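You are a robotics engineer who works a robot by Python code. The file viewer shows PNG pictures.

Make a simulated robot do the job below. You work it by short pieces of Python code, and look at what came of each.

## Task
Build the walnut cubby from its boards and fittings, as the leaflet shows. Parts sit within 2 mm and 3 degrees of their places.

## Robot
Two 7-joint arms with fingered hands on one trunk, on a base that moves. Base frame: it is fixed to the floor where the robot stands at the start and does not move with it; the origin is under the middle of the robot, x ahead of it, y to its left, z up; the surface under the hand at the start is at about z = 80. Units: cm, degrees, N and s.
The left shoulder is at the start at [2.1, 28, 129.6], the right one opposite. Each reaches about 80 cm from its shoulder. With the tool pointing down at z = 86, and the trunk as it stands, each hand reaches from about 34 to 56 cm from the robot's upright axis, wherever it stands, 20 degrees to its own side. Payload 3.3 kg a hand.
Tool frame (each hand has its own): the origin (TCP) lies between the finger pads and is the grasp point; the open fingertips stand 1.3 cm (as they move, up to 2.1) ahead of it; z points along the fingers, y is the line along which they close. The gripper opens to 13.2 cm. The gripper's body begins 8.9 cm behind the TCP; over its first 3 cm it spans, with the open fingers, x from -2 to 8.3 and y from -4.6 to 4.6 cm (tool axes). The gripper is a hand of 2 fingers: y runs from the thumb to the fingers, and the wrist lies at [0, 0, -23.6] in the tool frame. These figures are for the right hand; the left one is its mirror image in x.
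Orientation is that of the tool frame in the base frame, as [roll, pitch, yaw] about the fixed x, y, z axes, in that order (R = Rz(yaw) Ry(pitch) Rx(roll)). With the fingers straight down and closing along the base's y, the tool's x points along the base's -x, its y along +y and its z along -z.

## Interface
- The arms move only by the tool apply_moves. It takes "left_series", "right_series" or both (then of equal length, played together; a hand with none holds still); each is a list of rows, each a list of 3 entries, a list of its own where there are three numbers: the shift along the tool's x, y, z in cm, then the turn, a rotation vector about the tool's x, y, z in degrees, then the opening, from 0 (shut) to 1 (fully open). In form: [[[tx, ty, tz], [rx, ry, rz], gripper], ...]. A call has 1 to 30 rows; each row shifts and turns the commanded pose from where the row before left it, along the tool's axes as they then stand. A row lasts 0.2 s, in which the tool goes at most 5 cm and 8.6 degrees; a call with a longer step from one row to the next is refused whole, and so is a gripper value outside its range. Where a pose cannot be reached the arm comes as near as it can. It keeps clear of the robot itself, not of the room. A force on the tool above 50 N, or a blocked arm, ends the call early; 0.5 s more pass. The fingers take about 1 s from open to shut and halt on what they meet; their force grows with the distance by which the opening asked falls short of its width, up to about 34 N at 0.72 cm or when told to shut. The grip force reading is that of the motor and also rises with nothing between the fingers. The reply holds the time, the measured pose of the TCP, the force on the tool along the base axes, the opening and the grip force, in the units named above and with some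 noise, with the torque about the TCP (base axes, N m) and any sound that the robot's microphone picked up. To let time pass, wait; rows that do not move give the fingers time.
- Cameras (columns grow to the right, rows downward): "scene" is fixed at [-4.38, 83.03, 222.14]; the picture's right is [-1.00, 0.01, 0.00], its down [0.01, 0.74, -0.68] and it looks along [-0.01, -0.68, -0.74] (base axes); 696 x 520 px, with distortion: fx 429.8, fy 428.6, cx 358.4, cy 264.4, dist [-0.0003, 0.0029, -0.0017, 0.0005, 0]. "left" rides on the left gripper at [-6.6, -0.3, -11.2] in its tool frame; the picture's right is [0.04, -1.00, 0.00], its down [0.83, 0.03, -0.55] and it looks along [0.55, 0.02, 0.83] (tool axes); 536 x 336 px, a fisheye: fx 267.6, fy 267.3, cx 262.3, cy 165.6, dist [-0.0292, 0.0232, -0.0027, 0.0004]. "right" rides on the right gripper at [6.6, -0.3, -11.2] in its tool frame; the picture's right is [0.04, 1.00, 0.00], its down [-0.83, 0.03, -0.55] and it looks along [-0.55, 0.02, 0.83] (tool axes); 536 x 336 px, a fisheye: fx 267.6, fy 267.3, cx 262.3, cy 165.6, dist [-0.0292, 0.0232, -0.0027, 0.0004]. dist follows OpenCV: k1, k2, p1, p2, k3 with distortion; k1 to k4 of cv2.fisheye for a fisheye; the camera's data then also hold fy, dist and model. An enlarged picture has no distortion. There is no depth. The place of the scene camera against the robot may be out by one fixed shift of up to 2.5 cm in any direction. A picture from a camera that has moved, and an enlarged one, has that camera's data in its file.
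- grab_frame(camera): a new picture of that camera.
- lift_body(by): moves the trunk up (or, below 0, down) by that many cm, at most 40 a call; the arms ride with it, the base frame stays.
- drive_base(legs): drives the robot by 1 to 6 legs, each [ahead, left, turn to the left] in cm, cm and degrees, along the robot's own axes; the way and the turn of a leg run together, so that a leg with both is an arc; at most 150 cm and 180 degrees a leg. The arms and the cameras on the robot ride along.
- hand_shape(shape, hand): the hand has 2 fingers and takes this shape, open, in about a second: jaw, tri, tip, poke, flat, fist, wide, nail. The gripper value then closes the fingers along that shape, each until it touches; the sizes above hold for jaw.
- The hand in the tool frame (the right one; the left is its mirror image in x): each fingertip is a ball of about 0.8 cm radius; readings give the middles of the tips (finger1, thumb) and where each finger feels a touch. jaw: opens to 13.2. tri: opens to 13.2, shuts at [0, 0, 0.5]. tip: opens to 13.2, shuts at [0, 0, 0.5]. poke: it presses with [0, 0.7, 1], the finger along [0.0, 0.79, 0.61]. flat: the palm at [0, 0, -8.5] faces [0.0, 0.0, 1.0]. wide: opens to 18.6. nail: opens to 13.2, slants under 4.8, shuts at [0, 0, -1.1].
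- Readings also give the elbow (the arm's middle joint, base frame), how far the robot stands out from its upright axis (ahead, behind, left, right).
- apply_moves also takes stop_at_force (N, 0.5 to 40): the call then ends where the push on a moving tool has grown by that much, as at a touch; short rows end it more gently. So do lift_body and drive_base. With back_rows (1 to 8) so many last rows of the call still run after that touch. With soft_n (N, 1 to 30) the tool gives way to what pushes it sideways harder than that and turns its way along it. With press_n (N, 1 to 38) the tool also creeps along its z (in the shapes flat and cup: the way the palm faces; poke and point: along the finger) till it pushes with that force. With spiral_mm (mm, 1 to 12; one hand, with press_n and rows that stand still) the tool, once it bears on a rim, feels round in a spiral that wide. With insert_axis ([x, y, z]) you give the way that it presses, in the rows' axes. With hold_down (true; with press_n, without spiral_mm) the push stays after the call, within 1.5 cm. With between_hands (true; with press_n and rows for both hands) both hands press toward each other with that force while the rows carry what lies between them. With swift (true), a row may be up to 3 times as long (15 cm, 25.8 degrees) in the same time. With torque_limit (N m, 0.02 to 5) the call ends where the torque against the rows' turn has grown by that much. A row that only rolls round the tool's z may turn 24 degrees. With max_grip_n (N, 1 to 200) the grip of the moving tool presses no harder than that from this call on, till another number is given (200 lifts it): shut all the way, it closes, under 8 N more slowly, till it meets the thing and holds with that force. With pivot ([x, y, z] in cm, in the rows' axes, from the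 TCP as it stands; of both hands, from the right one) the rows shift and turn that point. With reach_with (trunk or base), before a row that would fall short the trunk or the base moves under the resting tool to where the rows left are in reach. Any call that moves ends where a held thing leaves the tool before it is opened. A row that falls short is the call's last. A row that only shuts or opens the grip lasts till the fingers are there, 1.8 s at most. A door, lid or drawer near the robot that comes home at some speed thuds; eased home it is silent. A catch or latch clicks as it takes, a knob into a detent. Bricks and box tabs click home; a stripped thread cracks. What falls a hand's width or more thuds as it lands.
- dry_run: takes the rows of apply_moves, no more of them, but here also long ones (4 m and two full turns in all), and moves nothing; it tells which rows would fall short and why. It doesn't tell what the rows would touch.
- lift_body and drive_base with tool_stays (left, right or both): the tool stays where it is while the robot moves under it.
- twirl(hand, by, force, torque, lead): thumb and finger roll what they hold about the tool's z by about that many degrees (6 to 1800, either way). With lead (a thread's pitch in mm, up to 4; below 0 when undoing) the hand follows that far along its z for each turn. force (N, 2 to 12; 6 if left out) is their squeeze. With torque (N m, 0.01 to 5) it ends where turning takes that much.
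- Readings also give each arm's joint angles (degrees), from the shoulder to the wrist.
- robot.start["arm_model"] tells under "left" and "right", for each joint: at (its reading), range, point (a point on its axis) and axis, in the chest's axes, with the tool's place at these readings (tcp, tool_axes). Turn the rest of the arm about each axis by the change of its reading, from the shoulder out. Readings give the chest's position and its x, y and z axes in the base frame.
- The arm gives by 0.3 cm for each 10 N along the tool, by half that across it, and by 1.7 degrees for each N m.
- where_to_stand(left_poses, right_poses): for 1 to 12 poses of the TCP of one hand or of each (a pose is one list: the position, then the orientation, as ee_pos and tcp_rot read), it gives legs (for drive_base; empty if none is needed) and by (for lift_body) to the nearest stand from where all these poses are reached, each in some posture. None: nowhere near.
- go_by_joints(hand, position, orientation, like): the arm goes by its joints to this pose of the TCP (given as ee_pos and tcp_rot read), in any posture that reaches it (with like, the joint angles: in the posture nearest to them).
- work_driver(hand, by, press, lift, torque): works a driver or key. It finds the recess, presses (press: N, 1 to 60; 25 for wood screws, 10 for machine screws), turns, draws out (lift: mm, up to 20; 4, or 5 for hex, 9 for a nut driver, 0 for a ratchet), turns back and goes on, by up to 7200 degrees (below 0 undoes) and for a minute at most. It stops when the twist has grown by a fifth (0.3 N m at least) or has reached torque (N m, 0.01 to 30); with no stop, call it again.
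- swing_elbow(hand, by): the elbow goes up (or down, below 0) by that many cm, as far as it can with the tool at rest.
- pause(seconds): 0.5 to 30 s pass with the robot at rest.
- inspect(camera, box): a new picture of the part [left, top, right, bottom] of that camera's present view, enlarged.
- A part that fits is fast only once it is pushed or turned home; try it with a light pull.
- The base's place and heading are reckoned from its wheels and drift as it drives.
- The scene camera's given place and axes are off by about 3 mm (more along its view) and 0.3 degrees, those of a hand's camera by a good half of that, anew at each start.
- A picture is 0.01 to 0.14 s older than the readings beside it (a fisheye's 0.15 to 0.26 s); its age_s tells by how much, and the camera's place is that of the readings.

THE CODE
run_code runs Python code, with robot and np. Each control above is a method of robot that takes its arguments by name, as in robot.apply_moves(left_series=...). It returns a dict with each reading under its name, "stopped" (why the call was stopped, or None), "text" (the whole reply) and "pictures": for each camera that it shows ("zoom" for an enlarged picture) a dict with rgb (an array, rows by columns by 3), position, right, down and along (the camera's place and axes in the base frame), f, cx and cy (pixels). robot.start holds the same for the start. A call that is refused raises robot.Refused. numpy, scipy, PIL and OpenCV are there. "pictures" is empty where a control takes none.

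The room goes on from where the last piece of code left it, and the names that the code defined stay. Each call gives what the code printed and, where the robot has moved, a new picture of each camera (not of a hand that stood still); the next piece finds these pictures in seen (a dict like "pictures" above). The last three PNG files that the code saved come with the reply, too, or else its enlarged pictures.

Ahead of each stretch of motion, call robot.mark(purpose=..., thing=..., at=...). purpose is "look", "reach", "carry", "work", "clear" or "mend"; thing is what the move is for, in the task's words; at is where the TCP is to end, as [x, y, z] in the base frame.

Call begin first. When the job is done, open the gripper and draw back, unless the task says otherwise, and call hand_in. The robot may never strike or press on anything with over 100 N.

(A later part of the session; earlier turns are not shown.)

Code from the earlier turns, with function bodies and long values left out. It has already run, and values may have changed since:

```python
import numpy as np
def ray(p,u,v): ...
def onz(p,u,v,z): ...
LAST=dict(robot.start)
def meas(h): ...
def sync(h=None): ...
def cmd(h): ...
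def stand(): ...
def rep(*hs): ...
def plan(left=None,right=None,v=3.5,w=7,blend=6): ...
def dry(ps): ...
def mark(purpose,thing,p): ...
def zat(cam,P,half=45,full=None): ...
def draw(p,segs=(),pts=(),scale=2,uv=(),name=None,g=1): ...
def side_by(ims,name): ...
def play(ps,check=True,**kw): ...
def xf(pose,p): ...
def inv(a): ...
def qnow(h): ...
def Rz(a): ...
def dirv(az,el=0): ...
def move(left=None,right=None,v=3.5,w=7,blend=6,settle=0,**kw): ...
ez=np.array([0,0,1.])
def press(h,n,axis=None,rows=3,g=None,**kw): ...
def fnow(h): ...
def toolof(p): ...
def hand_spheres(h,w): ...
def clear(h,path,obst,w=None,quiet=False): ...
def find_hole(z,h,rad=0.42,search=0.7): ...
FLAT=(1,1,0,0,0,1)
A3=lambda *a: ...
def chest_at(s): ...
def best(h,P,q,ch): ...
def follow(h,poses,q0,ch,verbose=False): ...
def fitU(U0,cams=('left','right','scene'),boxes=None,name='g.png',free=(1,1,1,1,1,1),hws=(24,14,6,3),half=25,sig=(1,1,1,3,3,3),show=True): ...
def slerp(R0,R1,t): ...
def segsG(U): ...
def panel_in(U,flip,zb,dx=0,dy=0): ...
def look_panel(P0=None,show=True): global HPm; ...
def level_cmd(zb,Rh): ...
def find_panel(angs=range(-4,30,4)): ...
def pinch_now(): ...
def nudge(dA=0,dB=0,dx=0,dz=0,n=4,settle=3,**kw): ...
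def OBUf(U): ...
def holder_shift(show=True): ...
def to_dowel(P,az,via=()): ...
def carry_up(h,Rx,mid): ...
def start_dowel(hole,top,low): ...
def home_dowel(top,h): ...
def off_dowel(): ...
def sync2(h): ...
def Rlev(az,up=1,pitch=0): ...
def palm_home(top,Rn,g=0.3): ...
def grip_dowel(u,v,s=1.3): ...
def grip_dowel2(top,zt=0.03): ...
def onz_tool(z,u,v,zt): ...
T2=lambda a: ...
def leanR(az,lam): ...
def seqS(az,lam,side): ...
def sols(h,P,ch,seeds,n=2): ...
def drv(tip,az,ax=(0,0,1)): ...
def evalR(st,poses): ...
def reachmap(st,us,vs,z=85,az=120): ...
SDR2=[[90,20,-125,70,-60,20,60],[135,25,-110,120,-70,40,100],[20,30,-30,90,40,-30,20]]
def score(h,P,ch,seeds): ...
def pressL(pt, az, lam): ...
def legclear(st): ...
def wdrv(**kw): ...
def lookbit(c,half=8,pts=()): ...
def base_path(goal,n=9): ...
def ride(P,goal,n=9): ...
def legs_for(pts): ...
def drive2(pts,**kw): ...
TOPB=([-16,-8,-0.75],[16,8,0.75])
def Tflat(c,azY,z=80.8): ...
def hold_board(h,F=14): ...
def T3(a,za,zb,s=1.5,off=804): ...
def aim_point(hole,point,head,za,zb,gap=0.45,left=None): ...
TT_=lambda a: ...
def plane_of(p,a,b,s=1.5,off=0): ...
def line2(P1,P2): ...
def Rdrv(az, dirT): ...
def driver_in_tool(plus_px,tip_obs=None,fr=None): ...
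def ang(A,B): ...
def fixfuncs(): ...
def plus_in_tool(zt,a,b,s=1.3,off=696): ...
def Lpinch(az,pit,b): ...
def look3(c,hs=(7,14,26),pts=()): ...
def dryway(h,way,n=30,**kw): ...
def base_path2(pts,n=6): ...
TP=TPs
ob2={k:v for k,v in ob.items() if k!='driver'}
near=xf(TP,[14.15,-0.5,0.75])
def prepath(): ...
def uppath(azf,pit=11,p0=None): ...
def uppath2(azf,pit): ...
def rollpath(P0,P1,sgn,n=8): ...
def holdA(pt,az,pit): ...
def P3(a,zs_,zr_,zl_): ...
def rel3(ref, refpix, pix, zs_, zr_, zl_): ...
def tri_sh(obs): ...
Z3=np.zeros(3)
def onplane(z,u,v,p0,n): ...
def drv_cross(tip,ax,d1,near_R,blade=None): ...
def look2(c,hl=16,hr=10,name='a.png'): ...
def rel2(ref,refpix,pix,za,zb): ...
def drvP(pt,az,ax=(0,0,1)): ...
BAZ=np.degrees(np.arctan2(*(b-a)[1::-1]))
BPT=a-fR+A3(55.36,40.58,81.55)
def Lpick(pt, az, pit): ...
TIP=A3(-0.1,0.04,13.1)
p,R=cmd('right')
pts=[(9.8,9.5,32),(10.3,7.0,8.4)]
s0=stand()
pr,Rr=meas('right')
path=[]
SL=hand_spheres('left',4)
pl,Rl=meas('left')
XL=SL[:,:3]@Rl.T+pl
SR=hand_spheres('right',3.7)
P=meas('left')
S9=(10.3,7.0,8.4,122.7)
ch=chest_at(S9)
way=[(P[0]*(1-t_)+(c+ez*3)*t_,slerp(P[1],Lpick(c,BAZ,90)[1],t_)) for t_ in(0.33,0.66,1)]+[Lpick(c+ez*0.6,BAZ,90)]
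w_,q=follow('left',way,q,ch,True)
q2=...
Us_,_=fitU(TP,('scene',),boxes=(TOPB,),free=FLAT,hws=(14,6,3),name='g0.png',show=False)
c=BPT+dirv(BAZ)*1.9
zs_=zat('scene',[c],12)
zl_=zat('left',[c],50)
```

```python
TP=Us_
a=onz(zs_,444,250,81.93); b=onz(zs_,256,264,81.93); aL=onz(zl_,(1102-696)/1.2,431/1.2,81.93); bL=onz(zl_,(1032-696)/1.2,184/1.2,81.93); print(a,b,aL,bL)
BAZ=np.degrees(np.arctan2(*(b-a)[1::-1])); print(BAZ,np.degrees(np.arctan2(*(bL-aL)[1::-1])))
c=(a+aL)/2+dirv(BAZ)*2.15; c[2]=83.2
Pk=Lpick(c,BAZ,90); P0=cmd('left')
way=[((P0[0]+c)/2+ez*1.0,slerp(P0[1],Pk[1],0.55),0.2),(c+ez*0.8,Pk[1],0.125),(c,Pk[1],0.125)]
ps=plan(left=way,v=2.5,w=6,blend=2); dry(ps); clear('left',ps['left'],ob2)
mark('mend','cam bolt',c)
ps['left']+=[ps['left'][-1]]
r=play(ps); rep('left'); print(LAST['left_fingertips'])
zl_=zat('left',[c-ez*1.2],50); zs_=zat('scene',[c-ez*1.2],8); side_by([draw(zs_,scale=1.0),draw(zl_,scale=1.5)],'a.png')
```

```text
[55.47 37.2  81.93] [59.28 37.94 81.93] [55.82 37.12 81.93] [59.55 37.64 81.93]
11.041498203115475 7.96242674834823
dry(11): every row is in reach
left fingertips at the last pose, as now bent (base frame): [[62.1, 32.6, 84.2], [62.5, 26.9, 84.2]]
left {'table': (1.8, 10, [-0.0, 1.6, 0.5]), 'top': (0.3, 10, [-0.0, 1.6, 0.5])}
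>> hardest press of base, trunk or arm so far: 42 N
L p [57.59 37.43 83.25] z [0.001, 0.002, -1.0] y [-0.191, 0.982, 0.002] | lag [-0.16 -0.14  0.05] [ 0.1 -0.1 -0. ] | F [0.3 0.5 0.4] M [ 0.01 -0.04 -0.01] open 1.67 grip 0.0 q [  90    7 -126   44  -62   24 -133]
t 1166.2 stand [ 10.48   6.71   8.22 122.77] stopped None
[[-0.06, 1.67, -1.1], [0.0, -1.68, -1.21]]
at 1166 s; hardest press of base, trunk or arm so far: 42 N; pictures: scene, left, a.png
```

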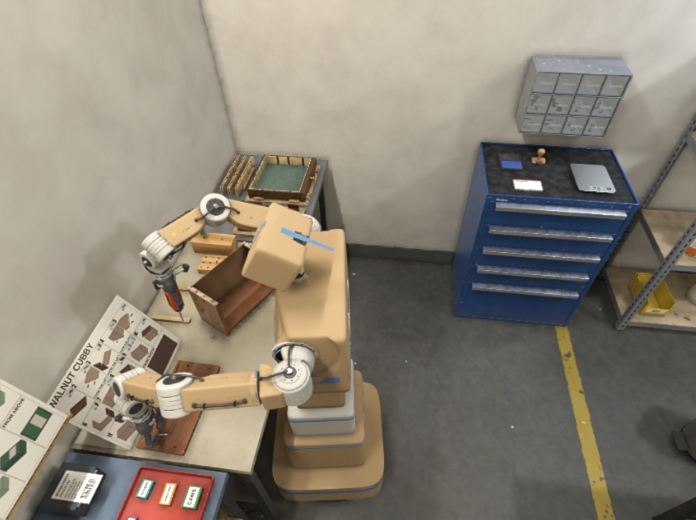

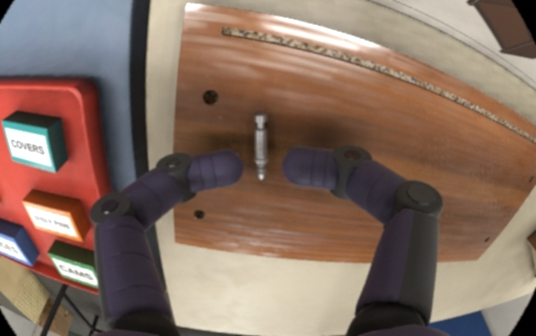

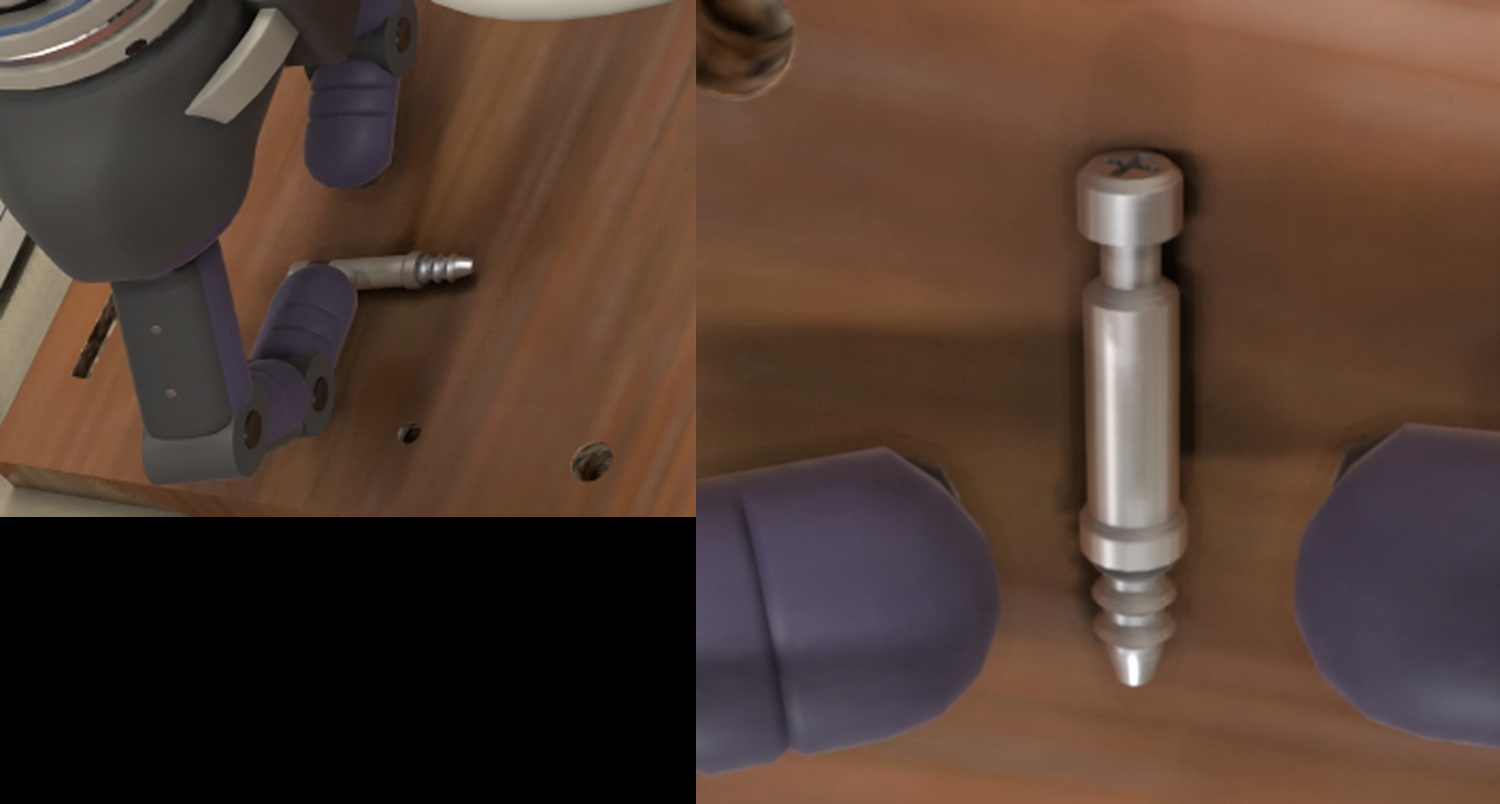

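```python
t=toolof(zl_); zt=(t[0][2]-81.93)
a=onz_tool(zl_,(1135-696)/1.5,680/1.5,zt); b=onz_tool(zl_,(1129-696)/1.5,166/1.5,zt); print('point',a,'head',b,np.linalg.norm(a-b))
fl=onz_tool(zl_,(1000-696)/1.5,600/1.5,-1.15); fr=onz_tool(zl_,(1296-696)/1.5,585/1.5,-1.15); print(fl,fr,(fl+fr)/2)
```

```text
point [ 2.25 -0.05  1.17] head [-1.69 -0.18  1.17] 3.9375764231654022
[-0.05  0.62 -1.15] [-0.09 -1.07 -1.15] [-0.07 -0.22 -1.15]
at 1166 s; hardest press of base, trunk or arm so far: 42 N; pictures: none, as the robot has not moved
```

```python
h3=xf(TP,[-14.15,-4.5,0.75]); print(h3)
zh=zat('left',[h3],16); h3L,sz=find_hole(zh,h3); print(h3L,sz); print(xf(toolof(zh),[0,0,0]),meas('left')[0])
p,R=cmd('left'); mark('mend','cam bolt',p-ez*1.6)
r=move(left=[(p+R[:,1]*0.1-ez*0.9,R,0.125)],v=0.5)
r=press('left',3); rep('left')
```

```text
[51.52 40.63 81.55]
None None
[57.8  37.52 83.1 ] [57.59 37.43 83.25]
>> hardest press of base, trunk or arm so far: 42 N
>> hardest press of base, trunk or arm so far: 42 N
pressed [ 0.03  0.   -0.35] mean [0.3, -0.12, 0.05]
L p [57.79 37.51 81.87] z [0.001, 0.002, -1.0] y [-0.191, 0.982, 0.002] | lag [0. 0. 0.] [0. 0. 0.] | F [ 0.4  0.7 -0.2] M [-0.    0.01  0.01] open 1.67 grip 0.1 q [  88    6 -128   42  -60   25 -133]
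t 1168.2 stand [ 10.48   6.71   8.22 122.77] stopped None
at 1168 s; hardest press of base, trunk or arm so far: 42 N; pictures: scene, left, 2239_zoom.png
```

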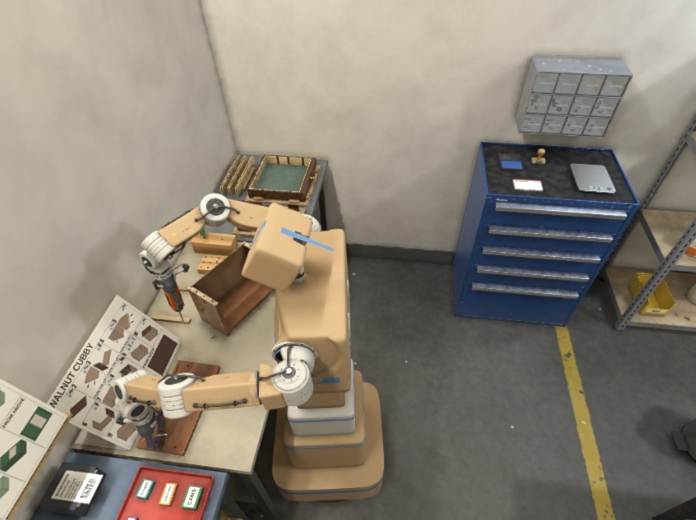

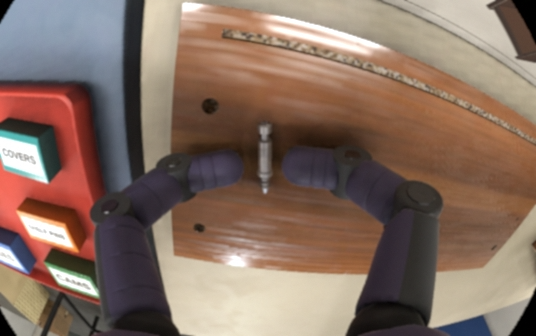

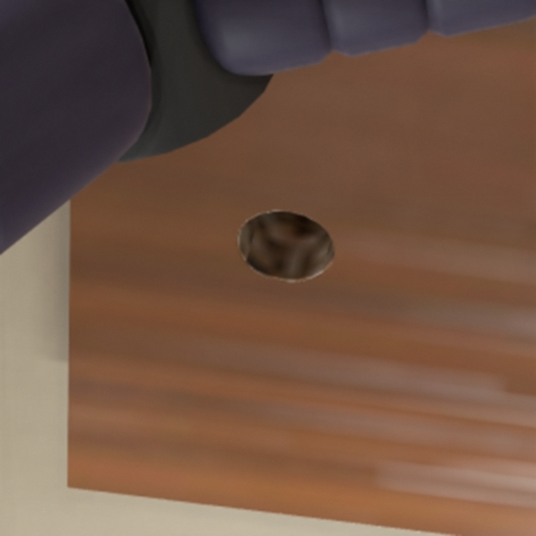

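```python
h3L=onz(zh,286,246,81.55); print(h3L)
r=press('left',3,rows=6); rep('left')
if LAST['left_mean force'][2]>1.0 or fnow('left')[2]>1.8:
    r=press('left',3,g=0,max_grip_n=4); rep('left')
zl_=zat('left',[meas('left')[0]+ez*0.5],50); draw(zl_,scale=1.5,name='a.png')
```

```text
[51.75 40.57 81.55]
>> hardest press of base, trunk or arm so far: 42 N
pressed [-0.15 -0.01 -0.47] mean [0.23, 0.35, 0.06]
L p [57.64 37.5  81.4 ] z [0.001, 0.002, -1.0] y [-0.191, 0.982, 0.002] | lag [0. 0. 0.] [0. 0. 0.] | F [-0.9  0.5  1.2] M [-0.03  0.01 -0.02] open 1.68 grip 0.0 q [  88    5 -128   41  -60   25 -134]
t 1169.6 stand [ 10.48   6.71   8.22 122.77] stopped None
at 1170 s; hardest press of base, trunk or arm so far: 42 N; pictures: scene, left, a.png
```

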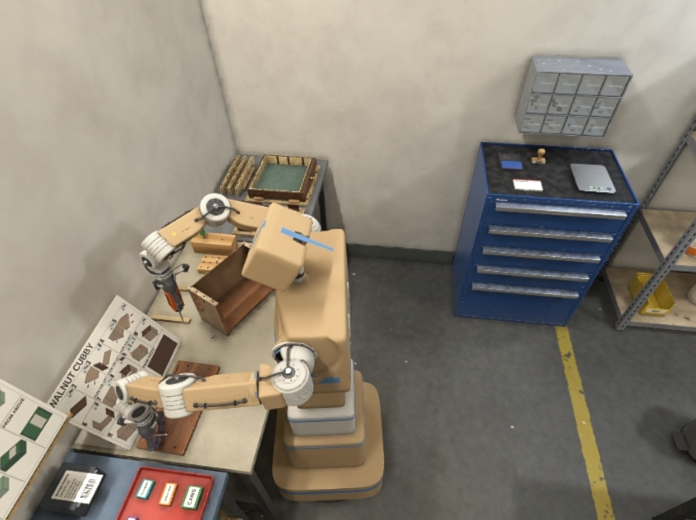

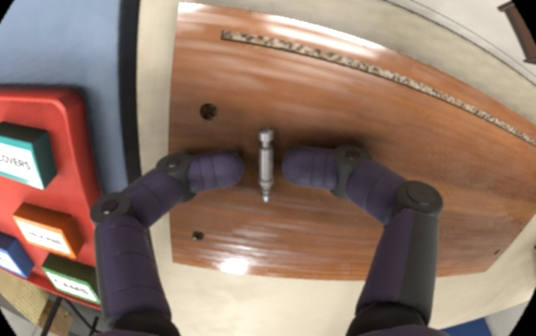

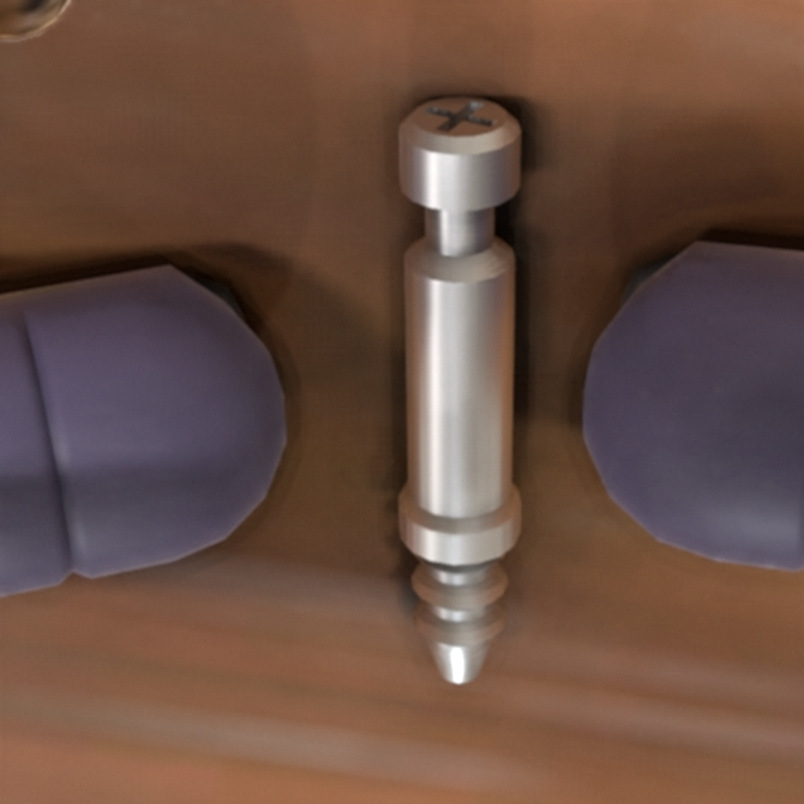

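```python
r=press('left',3,rows=2)
r=press('left',3,g=0,max_grip_n=4); rep('left'); print(LAST.get('left_touch'))
zl_=zat('left',[meas('left')[0]+ez*0.5],50); draw(zl_,scale=1.5,name='a.png')
```

```text
>> hardest press of base, trunk or arm so far: 42 N
pressed [ 0.01 -0.01 -0.01] mean [-0.33, 0.37, 1.78]
>> hardest press of base, trunk or arm so far: 42 N
pressed [ 0.04 -0.01 -0.04] mean [-0.17, 0.02, 3.39]
L p [57.69 37.48 81.35] z [0.001, 0.002, -1.0] y [-0.191, 0.982, 0.002] | lag [0. 0. 0.] [0. 0. 0.] | F [-1.   0.5  3.8] M [-0.01  0.01  0.01] open 0.34 grip 4.1 q [  87    5 -129   40  -60   26 -134]
t 1171.3 stand [ 10.48   6.71   8.22 122.77] stopped None
[[0.01, 0.51, -0.66], [-0.03, -0.73, -0.59]]
at 1172 s; hardest press of base, trunk or arm so far: 42 N; pictures: scene, left, a.png
```

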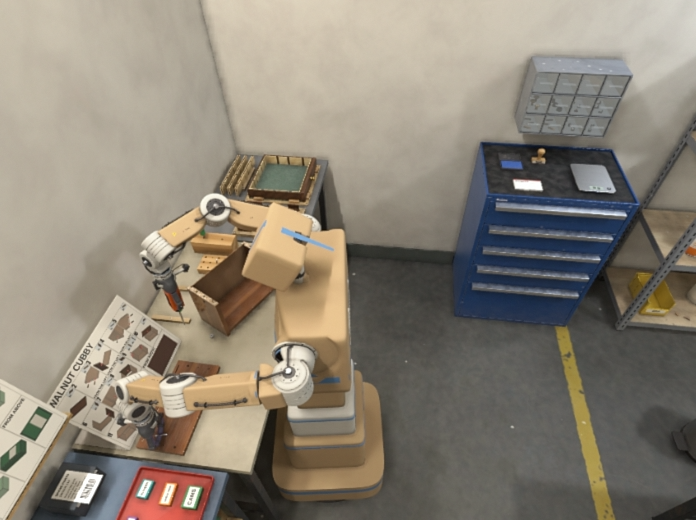

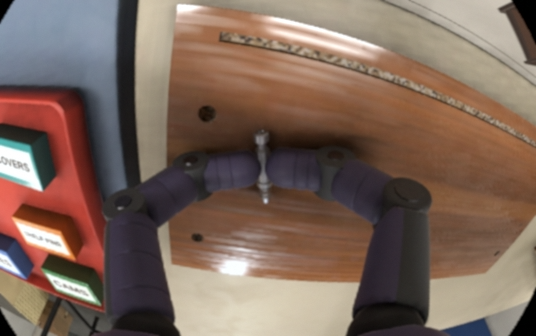

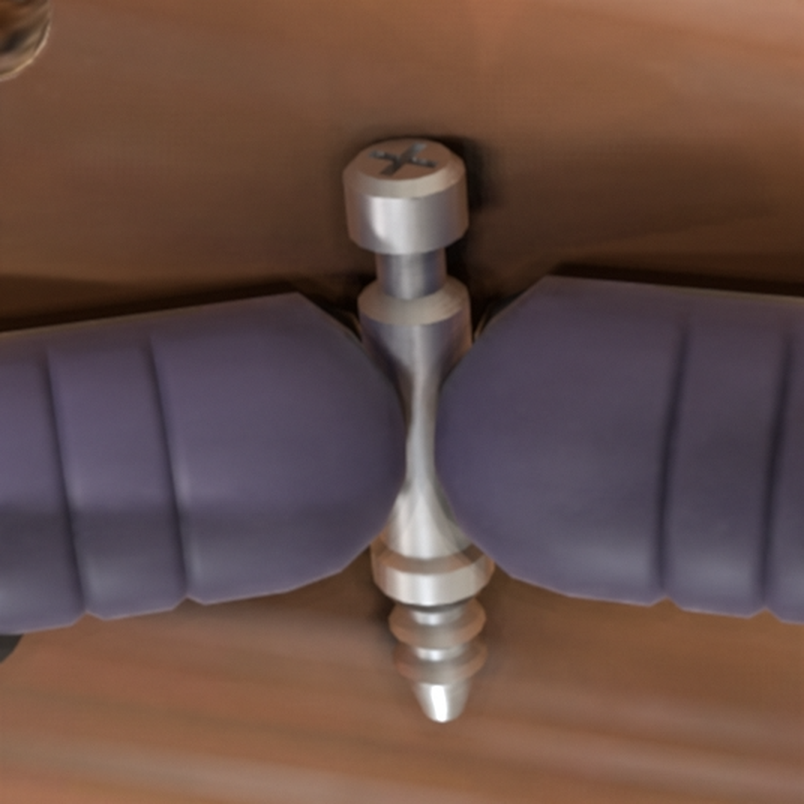

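```python
p,R=cmd('left'); mark('mend','cam bolt',p+ez*2)
r=play({'left':[(p+ez*z_,R,0) for z_ in (0.4,1.0,1.8)]},check=False); rep('left'); print(LAST.get('left_touch'))
zl_=zat('left',[meas('left')[0]+ez*0.5],50); zs_=zat('scene',[meas('left')[0]],8); side_by([draw(zl_,scale=1.5),draw(zs_,scale=1.0)],'a.png')
```

```text
>> hardest press of base, trunk or arm so far: 42 N
L p [57.65 37.61 82.84] z [0.001, 0.002, -1.0] y [-0.191, 0.982, 0.002] | lag [-0.04  0.13 -0.31] [ 0. -0. -0.] | F [-0.   0.4  0. ] M [ 0.   -0.03  0.01] open 0.26 grip 3.8 q [  90    7 -126   45  -61   24 -133]
t 1172.7 stand [ 10.48   6.71   8.22 122.77] stopped None
[[-0.02, 0.25, -0.59], [0.07, -0.25, -0.73]]
at 1173 s; hardest press of base, trunk or arm so far: 42 N; pictures: scene, left, a.png
```

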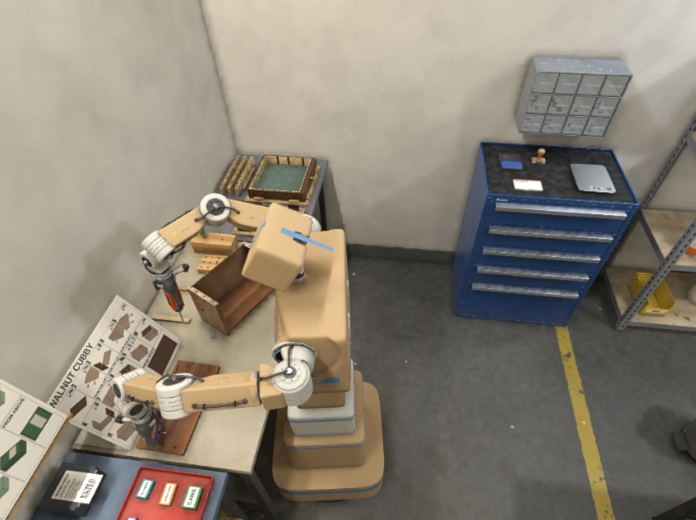

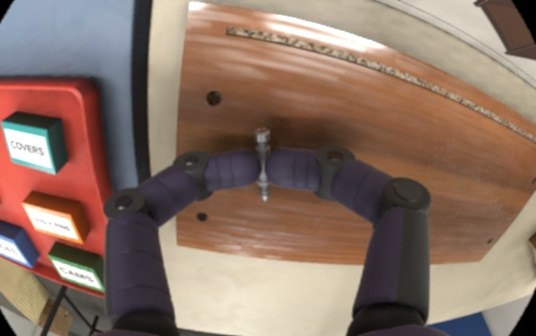

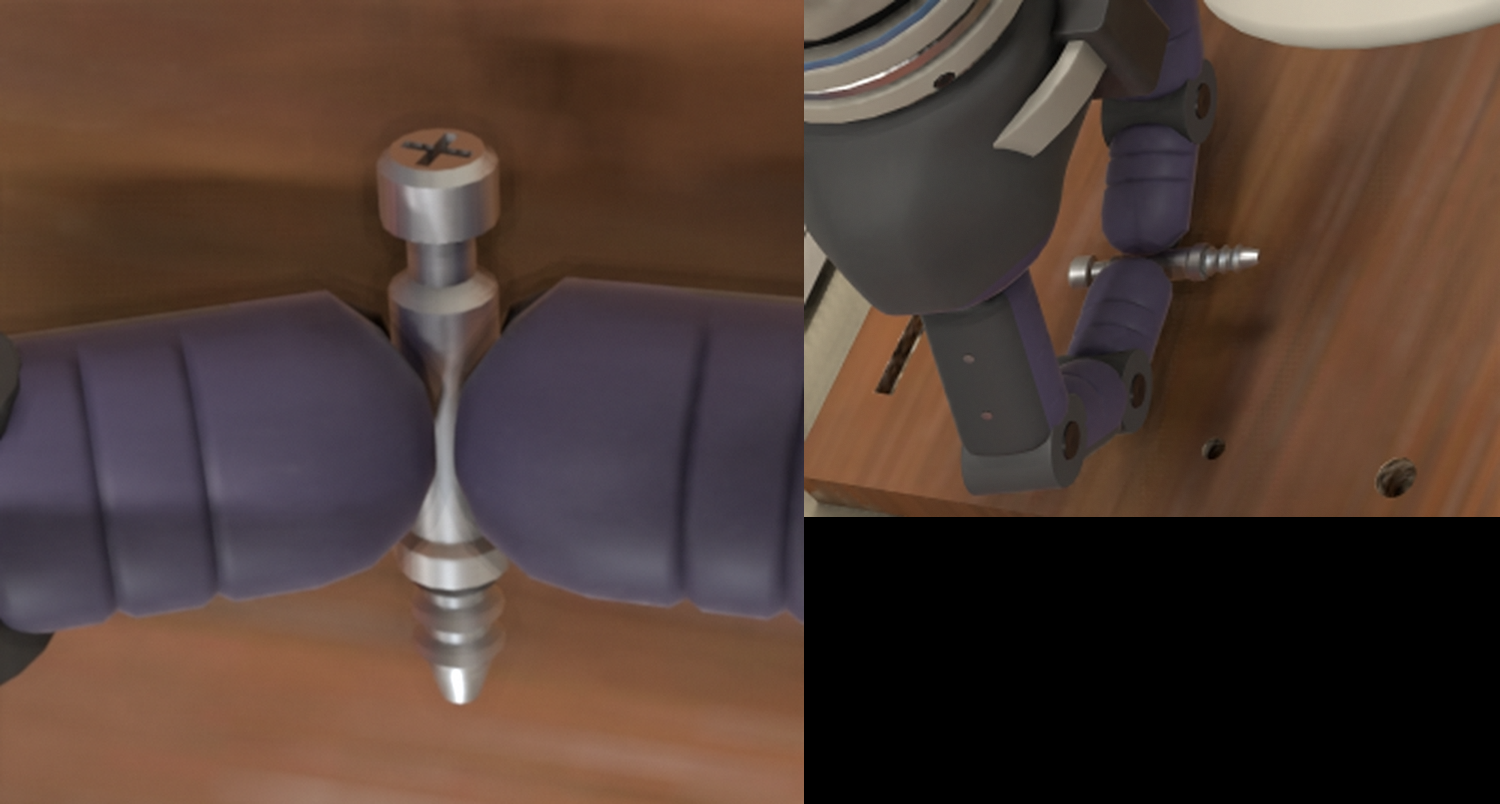

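```python
BP=onz_tool(zl_,460/1.5,698/1.5,-0.5); BH=onz_tool(zl_,437/1.5,150/1.5,-0.5); print(BP,BH,np.linalg.norm(BP-BH))
H3=A3(51.65,40.6,81.55)
Rn=Lpick(H3,30,11)[1]; P0=cmd('left'); t0=xf(P0,BP); t1=H3+ez*0.55; way=[]
for s_ in (0.25,0.5,0.75,1.0):
    R_=slerp(P0[1],Rn,s_); tp=t0*(1-s_)+t1*s_+ez*0.5*np.sin(np.pi*s_); way.append((tp-R_@BP,R_,0))
ps=plan(left=way,v=3,w=8,blend=1); dry(ps); clear('left',ps['left'],ob2); print(len(ps['left']),way[-1][0])
mark('mend','cam bolt',way[-1][0]); ps['left']+=[ps['left'][-1]]
r=play(ps); rep('left')
zl_=zat('left',[H3+ez*1.2],50); zs_=zat('scene',[H3+ez*1.2],6); zr_=zat('right',[H3+ez*1.2],14); side_by([draw(zl_,scale=1.2),draw(zs_,scale=1.0),draw(zr_,scale=1.2)],'a.png')
```

```text
[ 2.42 -0.23 -0.5 ] [-1.53 -0.25 -0.5 ] 3.954935879669114
dry(13): every row is in reach
left fingertips at the last pose, as now bent (base frame): [[56.2, 34.7, 84.4], [56.8, 33.1, 84.4]]
left {'table': (1.8, 0, [-0.0, -0.8, 0.5]), 'top': (0.3, 0, [-0.0, -0.8, 0.5])}
13 [52.36 41.28 84.38]
>> hardest press of base, trunk or arm so far: 42 N
L p [52.5  41.37 84.1 ] z [0.851, 0.488, -0.194] y [-0.498, 0.867, -0.002] | lag [ 0.14  0.09 -0.28] [-0.2  0.1 -0.2] | F [0.2 0.7 0.6] M [-0.05 -0.03  0.02] open 0.1 grip 3.9 q [  56   22 -112   90  -65 -111  -81]
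t 1176.3 stand [ 10.48   6.71   8.22 122.83] stopped None
at 1176 s; hardest press of base, trunk or arm so far: 42 N; pictures: scene, left, a.png
```

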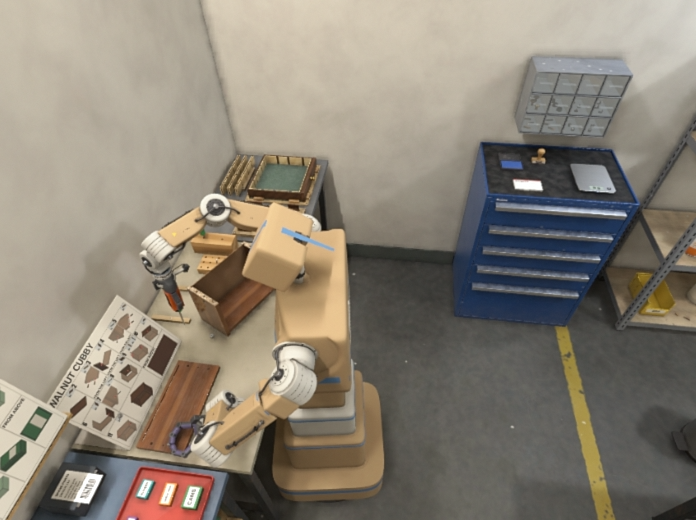

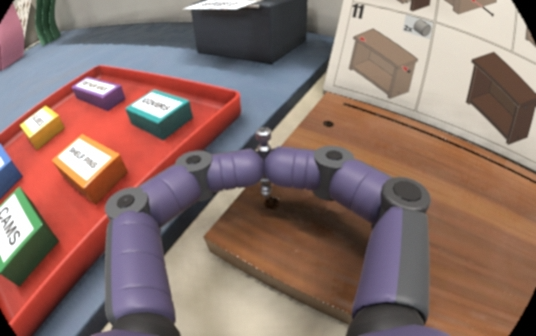

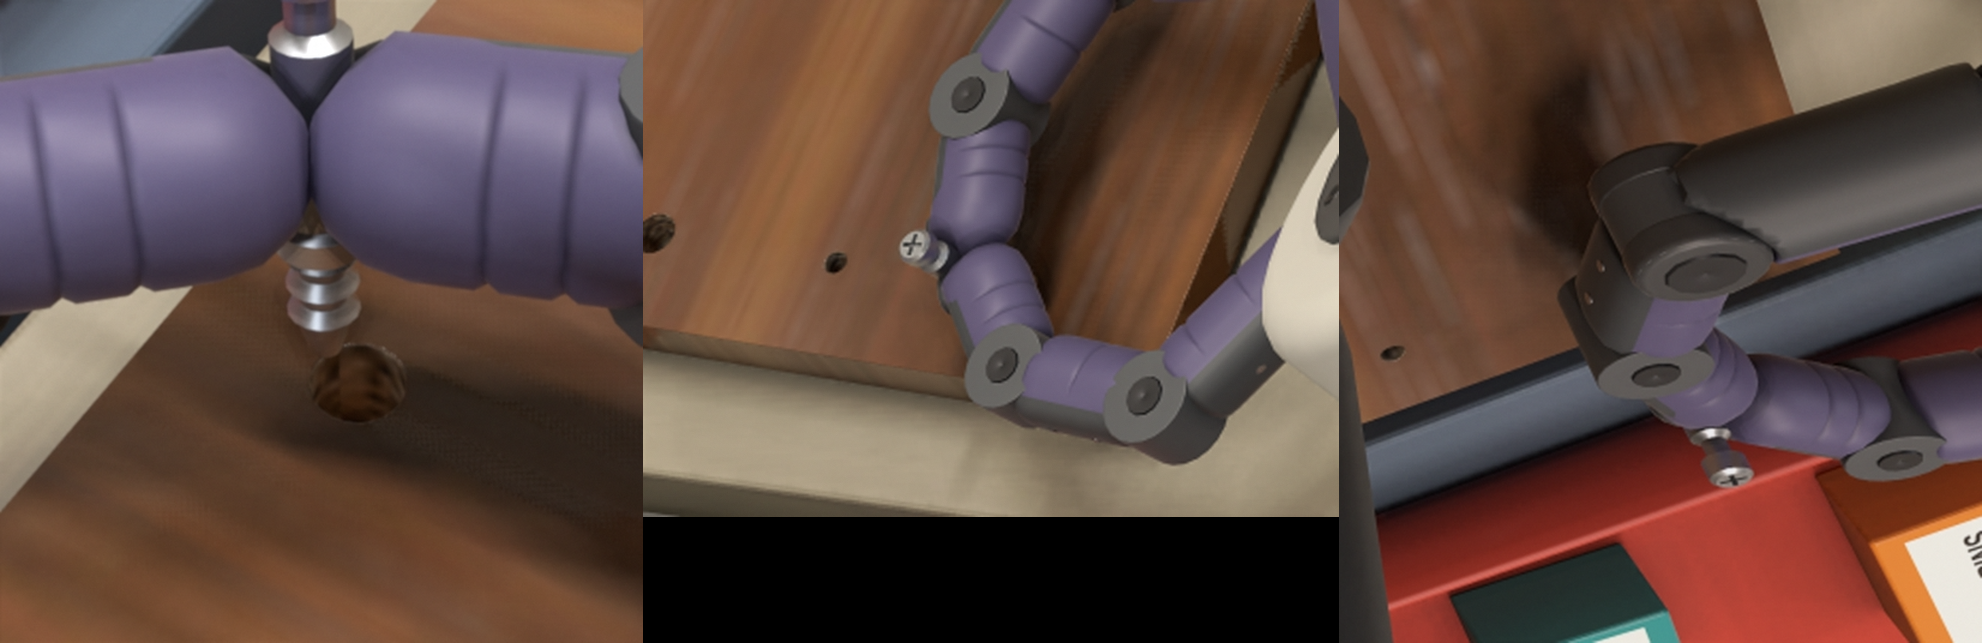

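```python
farS=onz(zs_,836-643,262,81.55); h3S=farS+TP[1]@A3(0,-4,0); hL=onz(zl_,358/1.2,383/1.2,81.55); shL=h3S-hL; print(farS,h3S,hL)
zh=zat('left',[xf(meas('left'),BH)],14); draw(zh,scale=1,name='b.png')
t=toolof(zl_)
for zt in (-0.5,-0.35,-0.2):
    bp=onz_tool(zl_,326/1.2,355/1.2,zt); print(zt,bp,xf(t,bp)-hL)
```

```text
[55.55 40.54 81.55] [51.55 40.66 81.55] [52.02 40.5  81.55]
-0.5 [ 2.31 -0.33 -0.5 ] [-0.16  0.21  0.45]
-0.35 [ 2.44 -0.33 -0.35] [-0.06  0.27  0.29]
-0.2 [ 2.57 -0.33 -0.2 ] [0.05 0.33 0.13]
at 1176 s; hardest press of base, trunk or arm so far: 42 N; pictures: b.png
```

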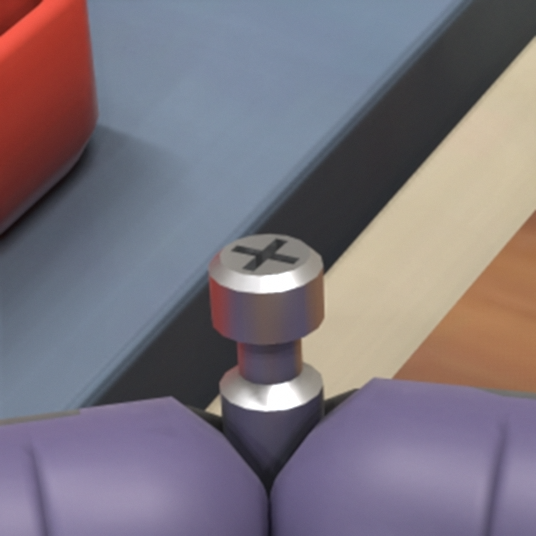

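```python
hd,e=tri_sh([((zh,266,256),shL),((zs_,912-643,243),Z3)]); print('head',hd-h3S,e,xf(inv(toolof(zh)),hd-shL))
o,d=ray(zl_,326/1.2,355/1.2); o=o+shL; w_=o-hd; bq=w_@d; cq=w_@w_-3.86**2; s_=-bq+np.sqrt(bq*bq-cq); pt=o+d*s_; print('point',pt-h3S,(hd-pt)/3.86, xf(inv(t),pt-shL))
```

```text
head [0.54 0.63 4.21] [0.02, 0.02] [-1.54 -0.33 -0.43]
point [-0.16  0.21  0.43] [0.18 0.11 0.98] [ 2.32 -0.33 -0.49]
at 1176 s; hardest press of base, trunk or arm so far: 42 N; pictures: none, as the robot has not moved
```

```python
axb=(hd-pt)/3.86; p,R=cmd('left'); e0=h3S+A3(0.06,0.03,0)-pt
w1=p+e0+axb*0.3; w2=p+e0-axb*1.0
mark('mend','cam bolt',w2)
r=move(left=[(w1,R,0),(w2,R,0)],v=0.3,blend=0.1,stop_at_force=2.5); rep('left')
zl_=zat('left',[H3+ez*1.2],50); zs_=zat('scene',[H3+ez*1.2],6); side_by([draw(zl_,scale=1.2),draw(zs_,scale=1.0)],'a.png')
```

```text
>> hardest press of base, trunk or arm so far: 42 N
L p [52.46 41.06 82.74] z [0.851, 0.488, -0.194] y [-0.497, 0.867, -0.001] | lag [ 0.07  0.07 -0.23] [-0.2  0.1 -0.2] | F [-0.6  1.   0.1] M [ 0.02  0.01 -0.01] open 0.1 grip 4.1 q [  56   19 -115   86  -64 -109  -78]
t 1178.1 stand [ 10.48   6.71   8.22 122.83] stopped None
at 1178 s; hardest press of base, trunk or arm so far: 42 N; pictures: scene, left, a.png
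```

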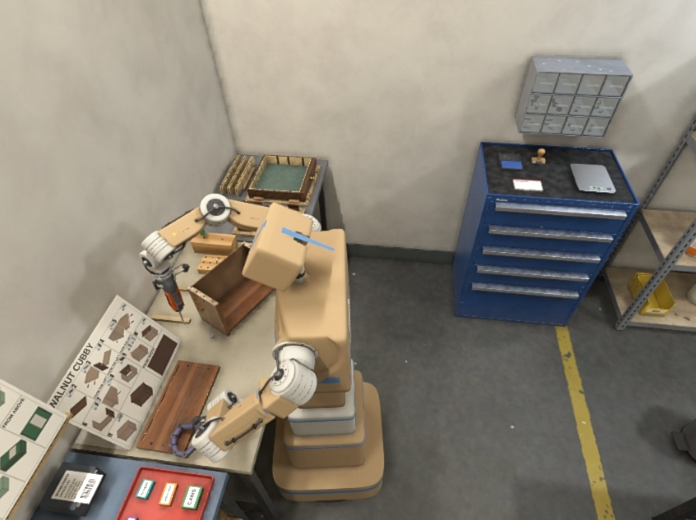

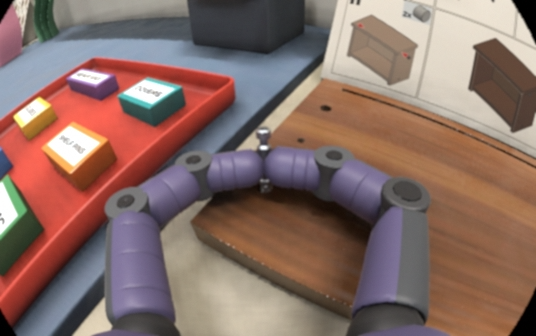

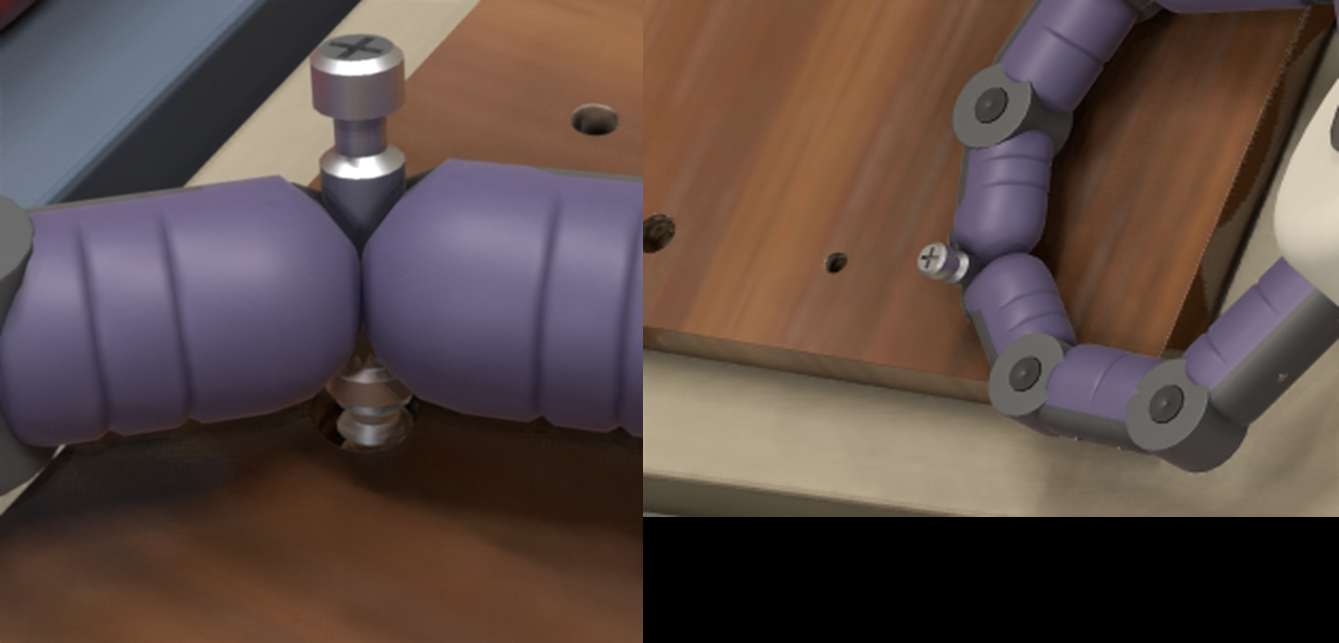

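```python
p,R=cmd('left'); mark('clear','cam bolt',p)
r=play({'left':[(p-ez*0.1,R,0),(p-ez*0.1,R,0.08),(p-ez*0.1,R,0.2),(p-ez*0.1,R,0.2)]},check=False); rep('left')
zl_=zat('left',[H3+ez*1.2],50); zs_=zat('scene',[H3+ez*1.2],6); side_by([draw(zl_,scale=1.2),draw(zs_,scale=1.0)],'a.png')
```

```text
>> hardest press of base, trunk or arm so far: 42 N
L p [52.35 40.91 82.57] z [0.851, 0.488, -0.194] y [-0.497, 0.867, -0.001] | lag [-0.04 -0.08 -0.3 ] [-0.2  0.1 -0.2] | F [-0.   0.3  0. ] M [-0.01 -0.02  0.02] open 2.64 grip 0.0 q [  56   18 -115   85  -64 -109  -78]
t 1180.0 stand [ 10.48   6.71   8.22 122.83] stopped None
at 1180 s; hardest press of base, trunk or arm so far: 42 N; pictures: scene, left, a.png
```

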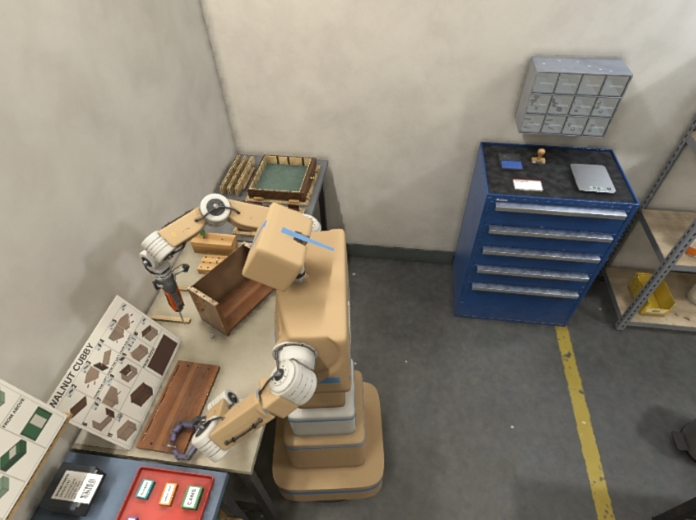

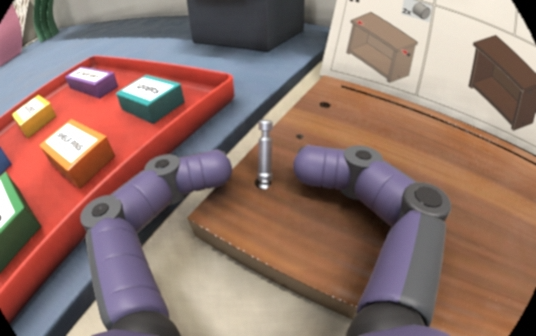

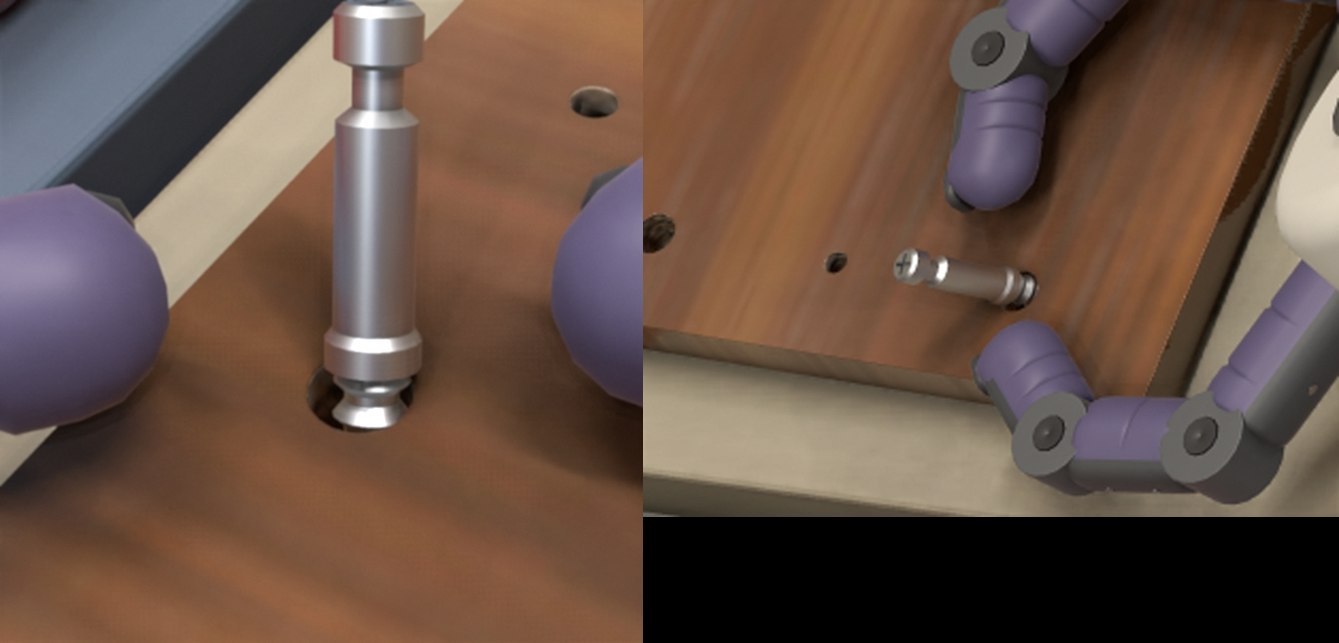

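```python
hL=onz(zl_,360/1.2,394/1.2,81.55); shL=h3S-hL
nk,e=tri_sh([((zl_,377/1.2,88/1.2),shL),((zs_,925-643,268),Z3)]); cl,e2=tri_sh([((zl_,373/1.2,350/1.2),shL),((zs_,1010-643,287),Z3)])
axb=(nk-cl)/np.linalg.norm(nk-cl); print(nk-h3S,e,cl-h3S,e2,axb,np.degrees(np.arccos(axb[2])),np.degrees(np.arctan2(axb[1],axb[0])))
t=toolof(zl_); print(LAST['left_fingertips']); ball=xf(t,A3(*LAST['left_fingertips'][0])+A3(0,-0.22,0))+shL; print('ball',ball-h3S)
S10=(10.0,15.5,44,122.7)
for az_ in (-30,-60,-90,-120,-150,180):
    a_=A3(np.sin(np.radians(27))*np.cos(np.radians(az_)),np.sin(np.radians(27))*np.sin(np.radians(az_)),np.cos(np.radians(27)))
    print(az_,sols('right',drv(h3S+A3(-0.3,0.4,0)+a_*3.3,160,a_),chest_at(S10),list(SDR2)+[[106,31,-116,82,-50,29,13]],1))
```

```text
[1.12 0.4  2.07] [0.01, 0.01] [ 0.12 -0.    0.31] [0.07, 0.07] [0.49 0.2  0.85] 31.566981820644198 22.066327538603463
[[0.0, 2.09, -1.11], [0.04, -2.26, -1.12]]
ball [-1.28  1.62  1.32]
-30 [([102, 13, -123, 46, -61, 54, 15], 23, 18)]
-60 [([105, 37, -112, 93, -49, 19, 32], 35, 23)]
-90 [([103, 39, -105, 116, -56, -9, 47], 28, 17)]
-120 [([114, 17, -116, 123, -60, -18, 78], 21, 11)]
-150 [([121, -9, -121, 109, -64, -4, 91], 14, 9)]
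180 []
at 1180 s; hardest press of base, trunk or arm so far: 42 N; pictures: none, as the robot has not moved
```

```python
p,R=cmd('left'); b0=ball-h3S
W=[A3(0.4,2.0,1.55),A3(1.7,1.7,1.55),A3(0.55,0.38,1.55)]
mark('mend','cam bolt',p+W[-1]-b0)
r=move(left=[(p+W[0]-b0,R,0.2),(p+W[1]-b0,R,0.2)],v=0.8,blend=0.4)
r=move(left=[(p+W[2]-b0,R,0.2)],v=0.3,settle=1); rep('left')
zl_=zat('left',[H3+ez*1.2],60); zs_=zat('scene',[H3+ez*1.2],6); side_by([draw(zl_,scale=1.2),draw(zs_,scale=1.0)],'a.png')
```

```text
>> hardest press of base, trunk or arm so far: 42 N
>> hardest press of base, trunk or arm so far: 42 N
L p [54.31 39.94 82.8 ] z [0.852, 0.486, -0.194] y [-0.496, 0.868, -0.002] | lag [ 0.09  0.18 -0.3 ] [-0.2  0.1 -0.3] | F [ 0.   0.5 -0.2] M [ 0.01  0.01 -0.01] open 2.61 grip 0.2 q [  58   15 -116   81  -65 -106  -77]
t 1183.4 stand [ 10.48   6.71   8.22 122.83] stopped None
at 1183 s; hardest press of base, trunk or arm so far: 42 N; pictures: scene, left, a.png
```

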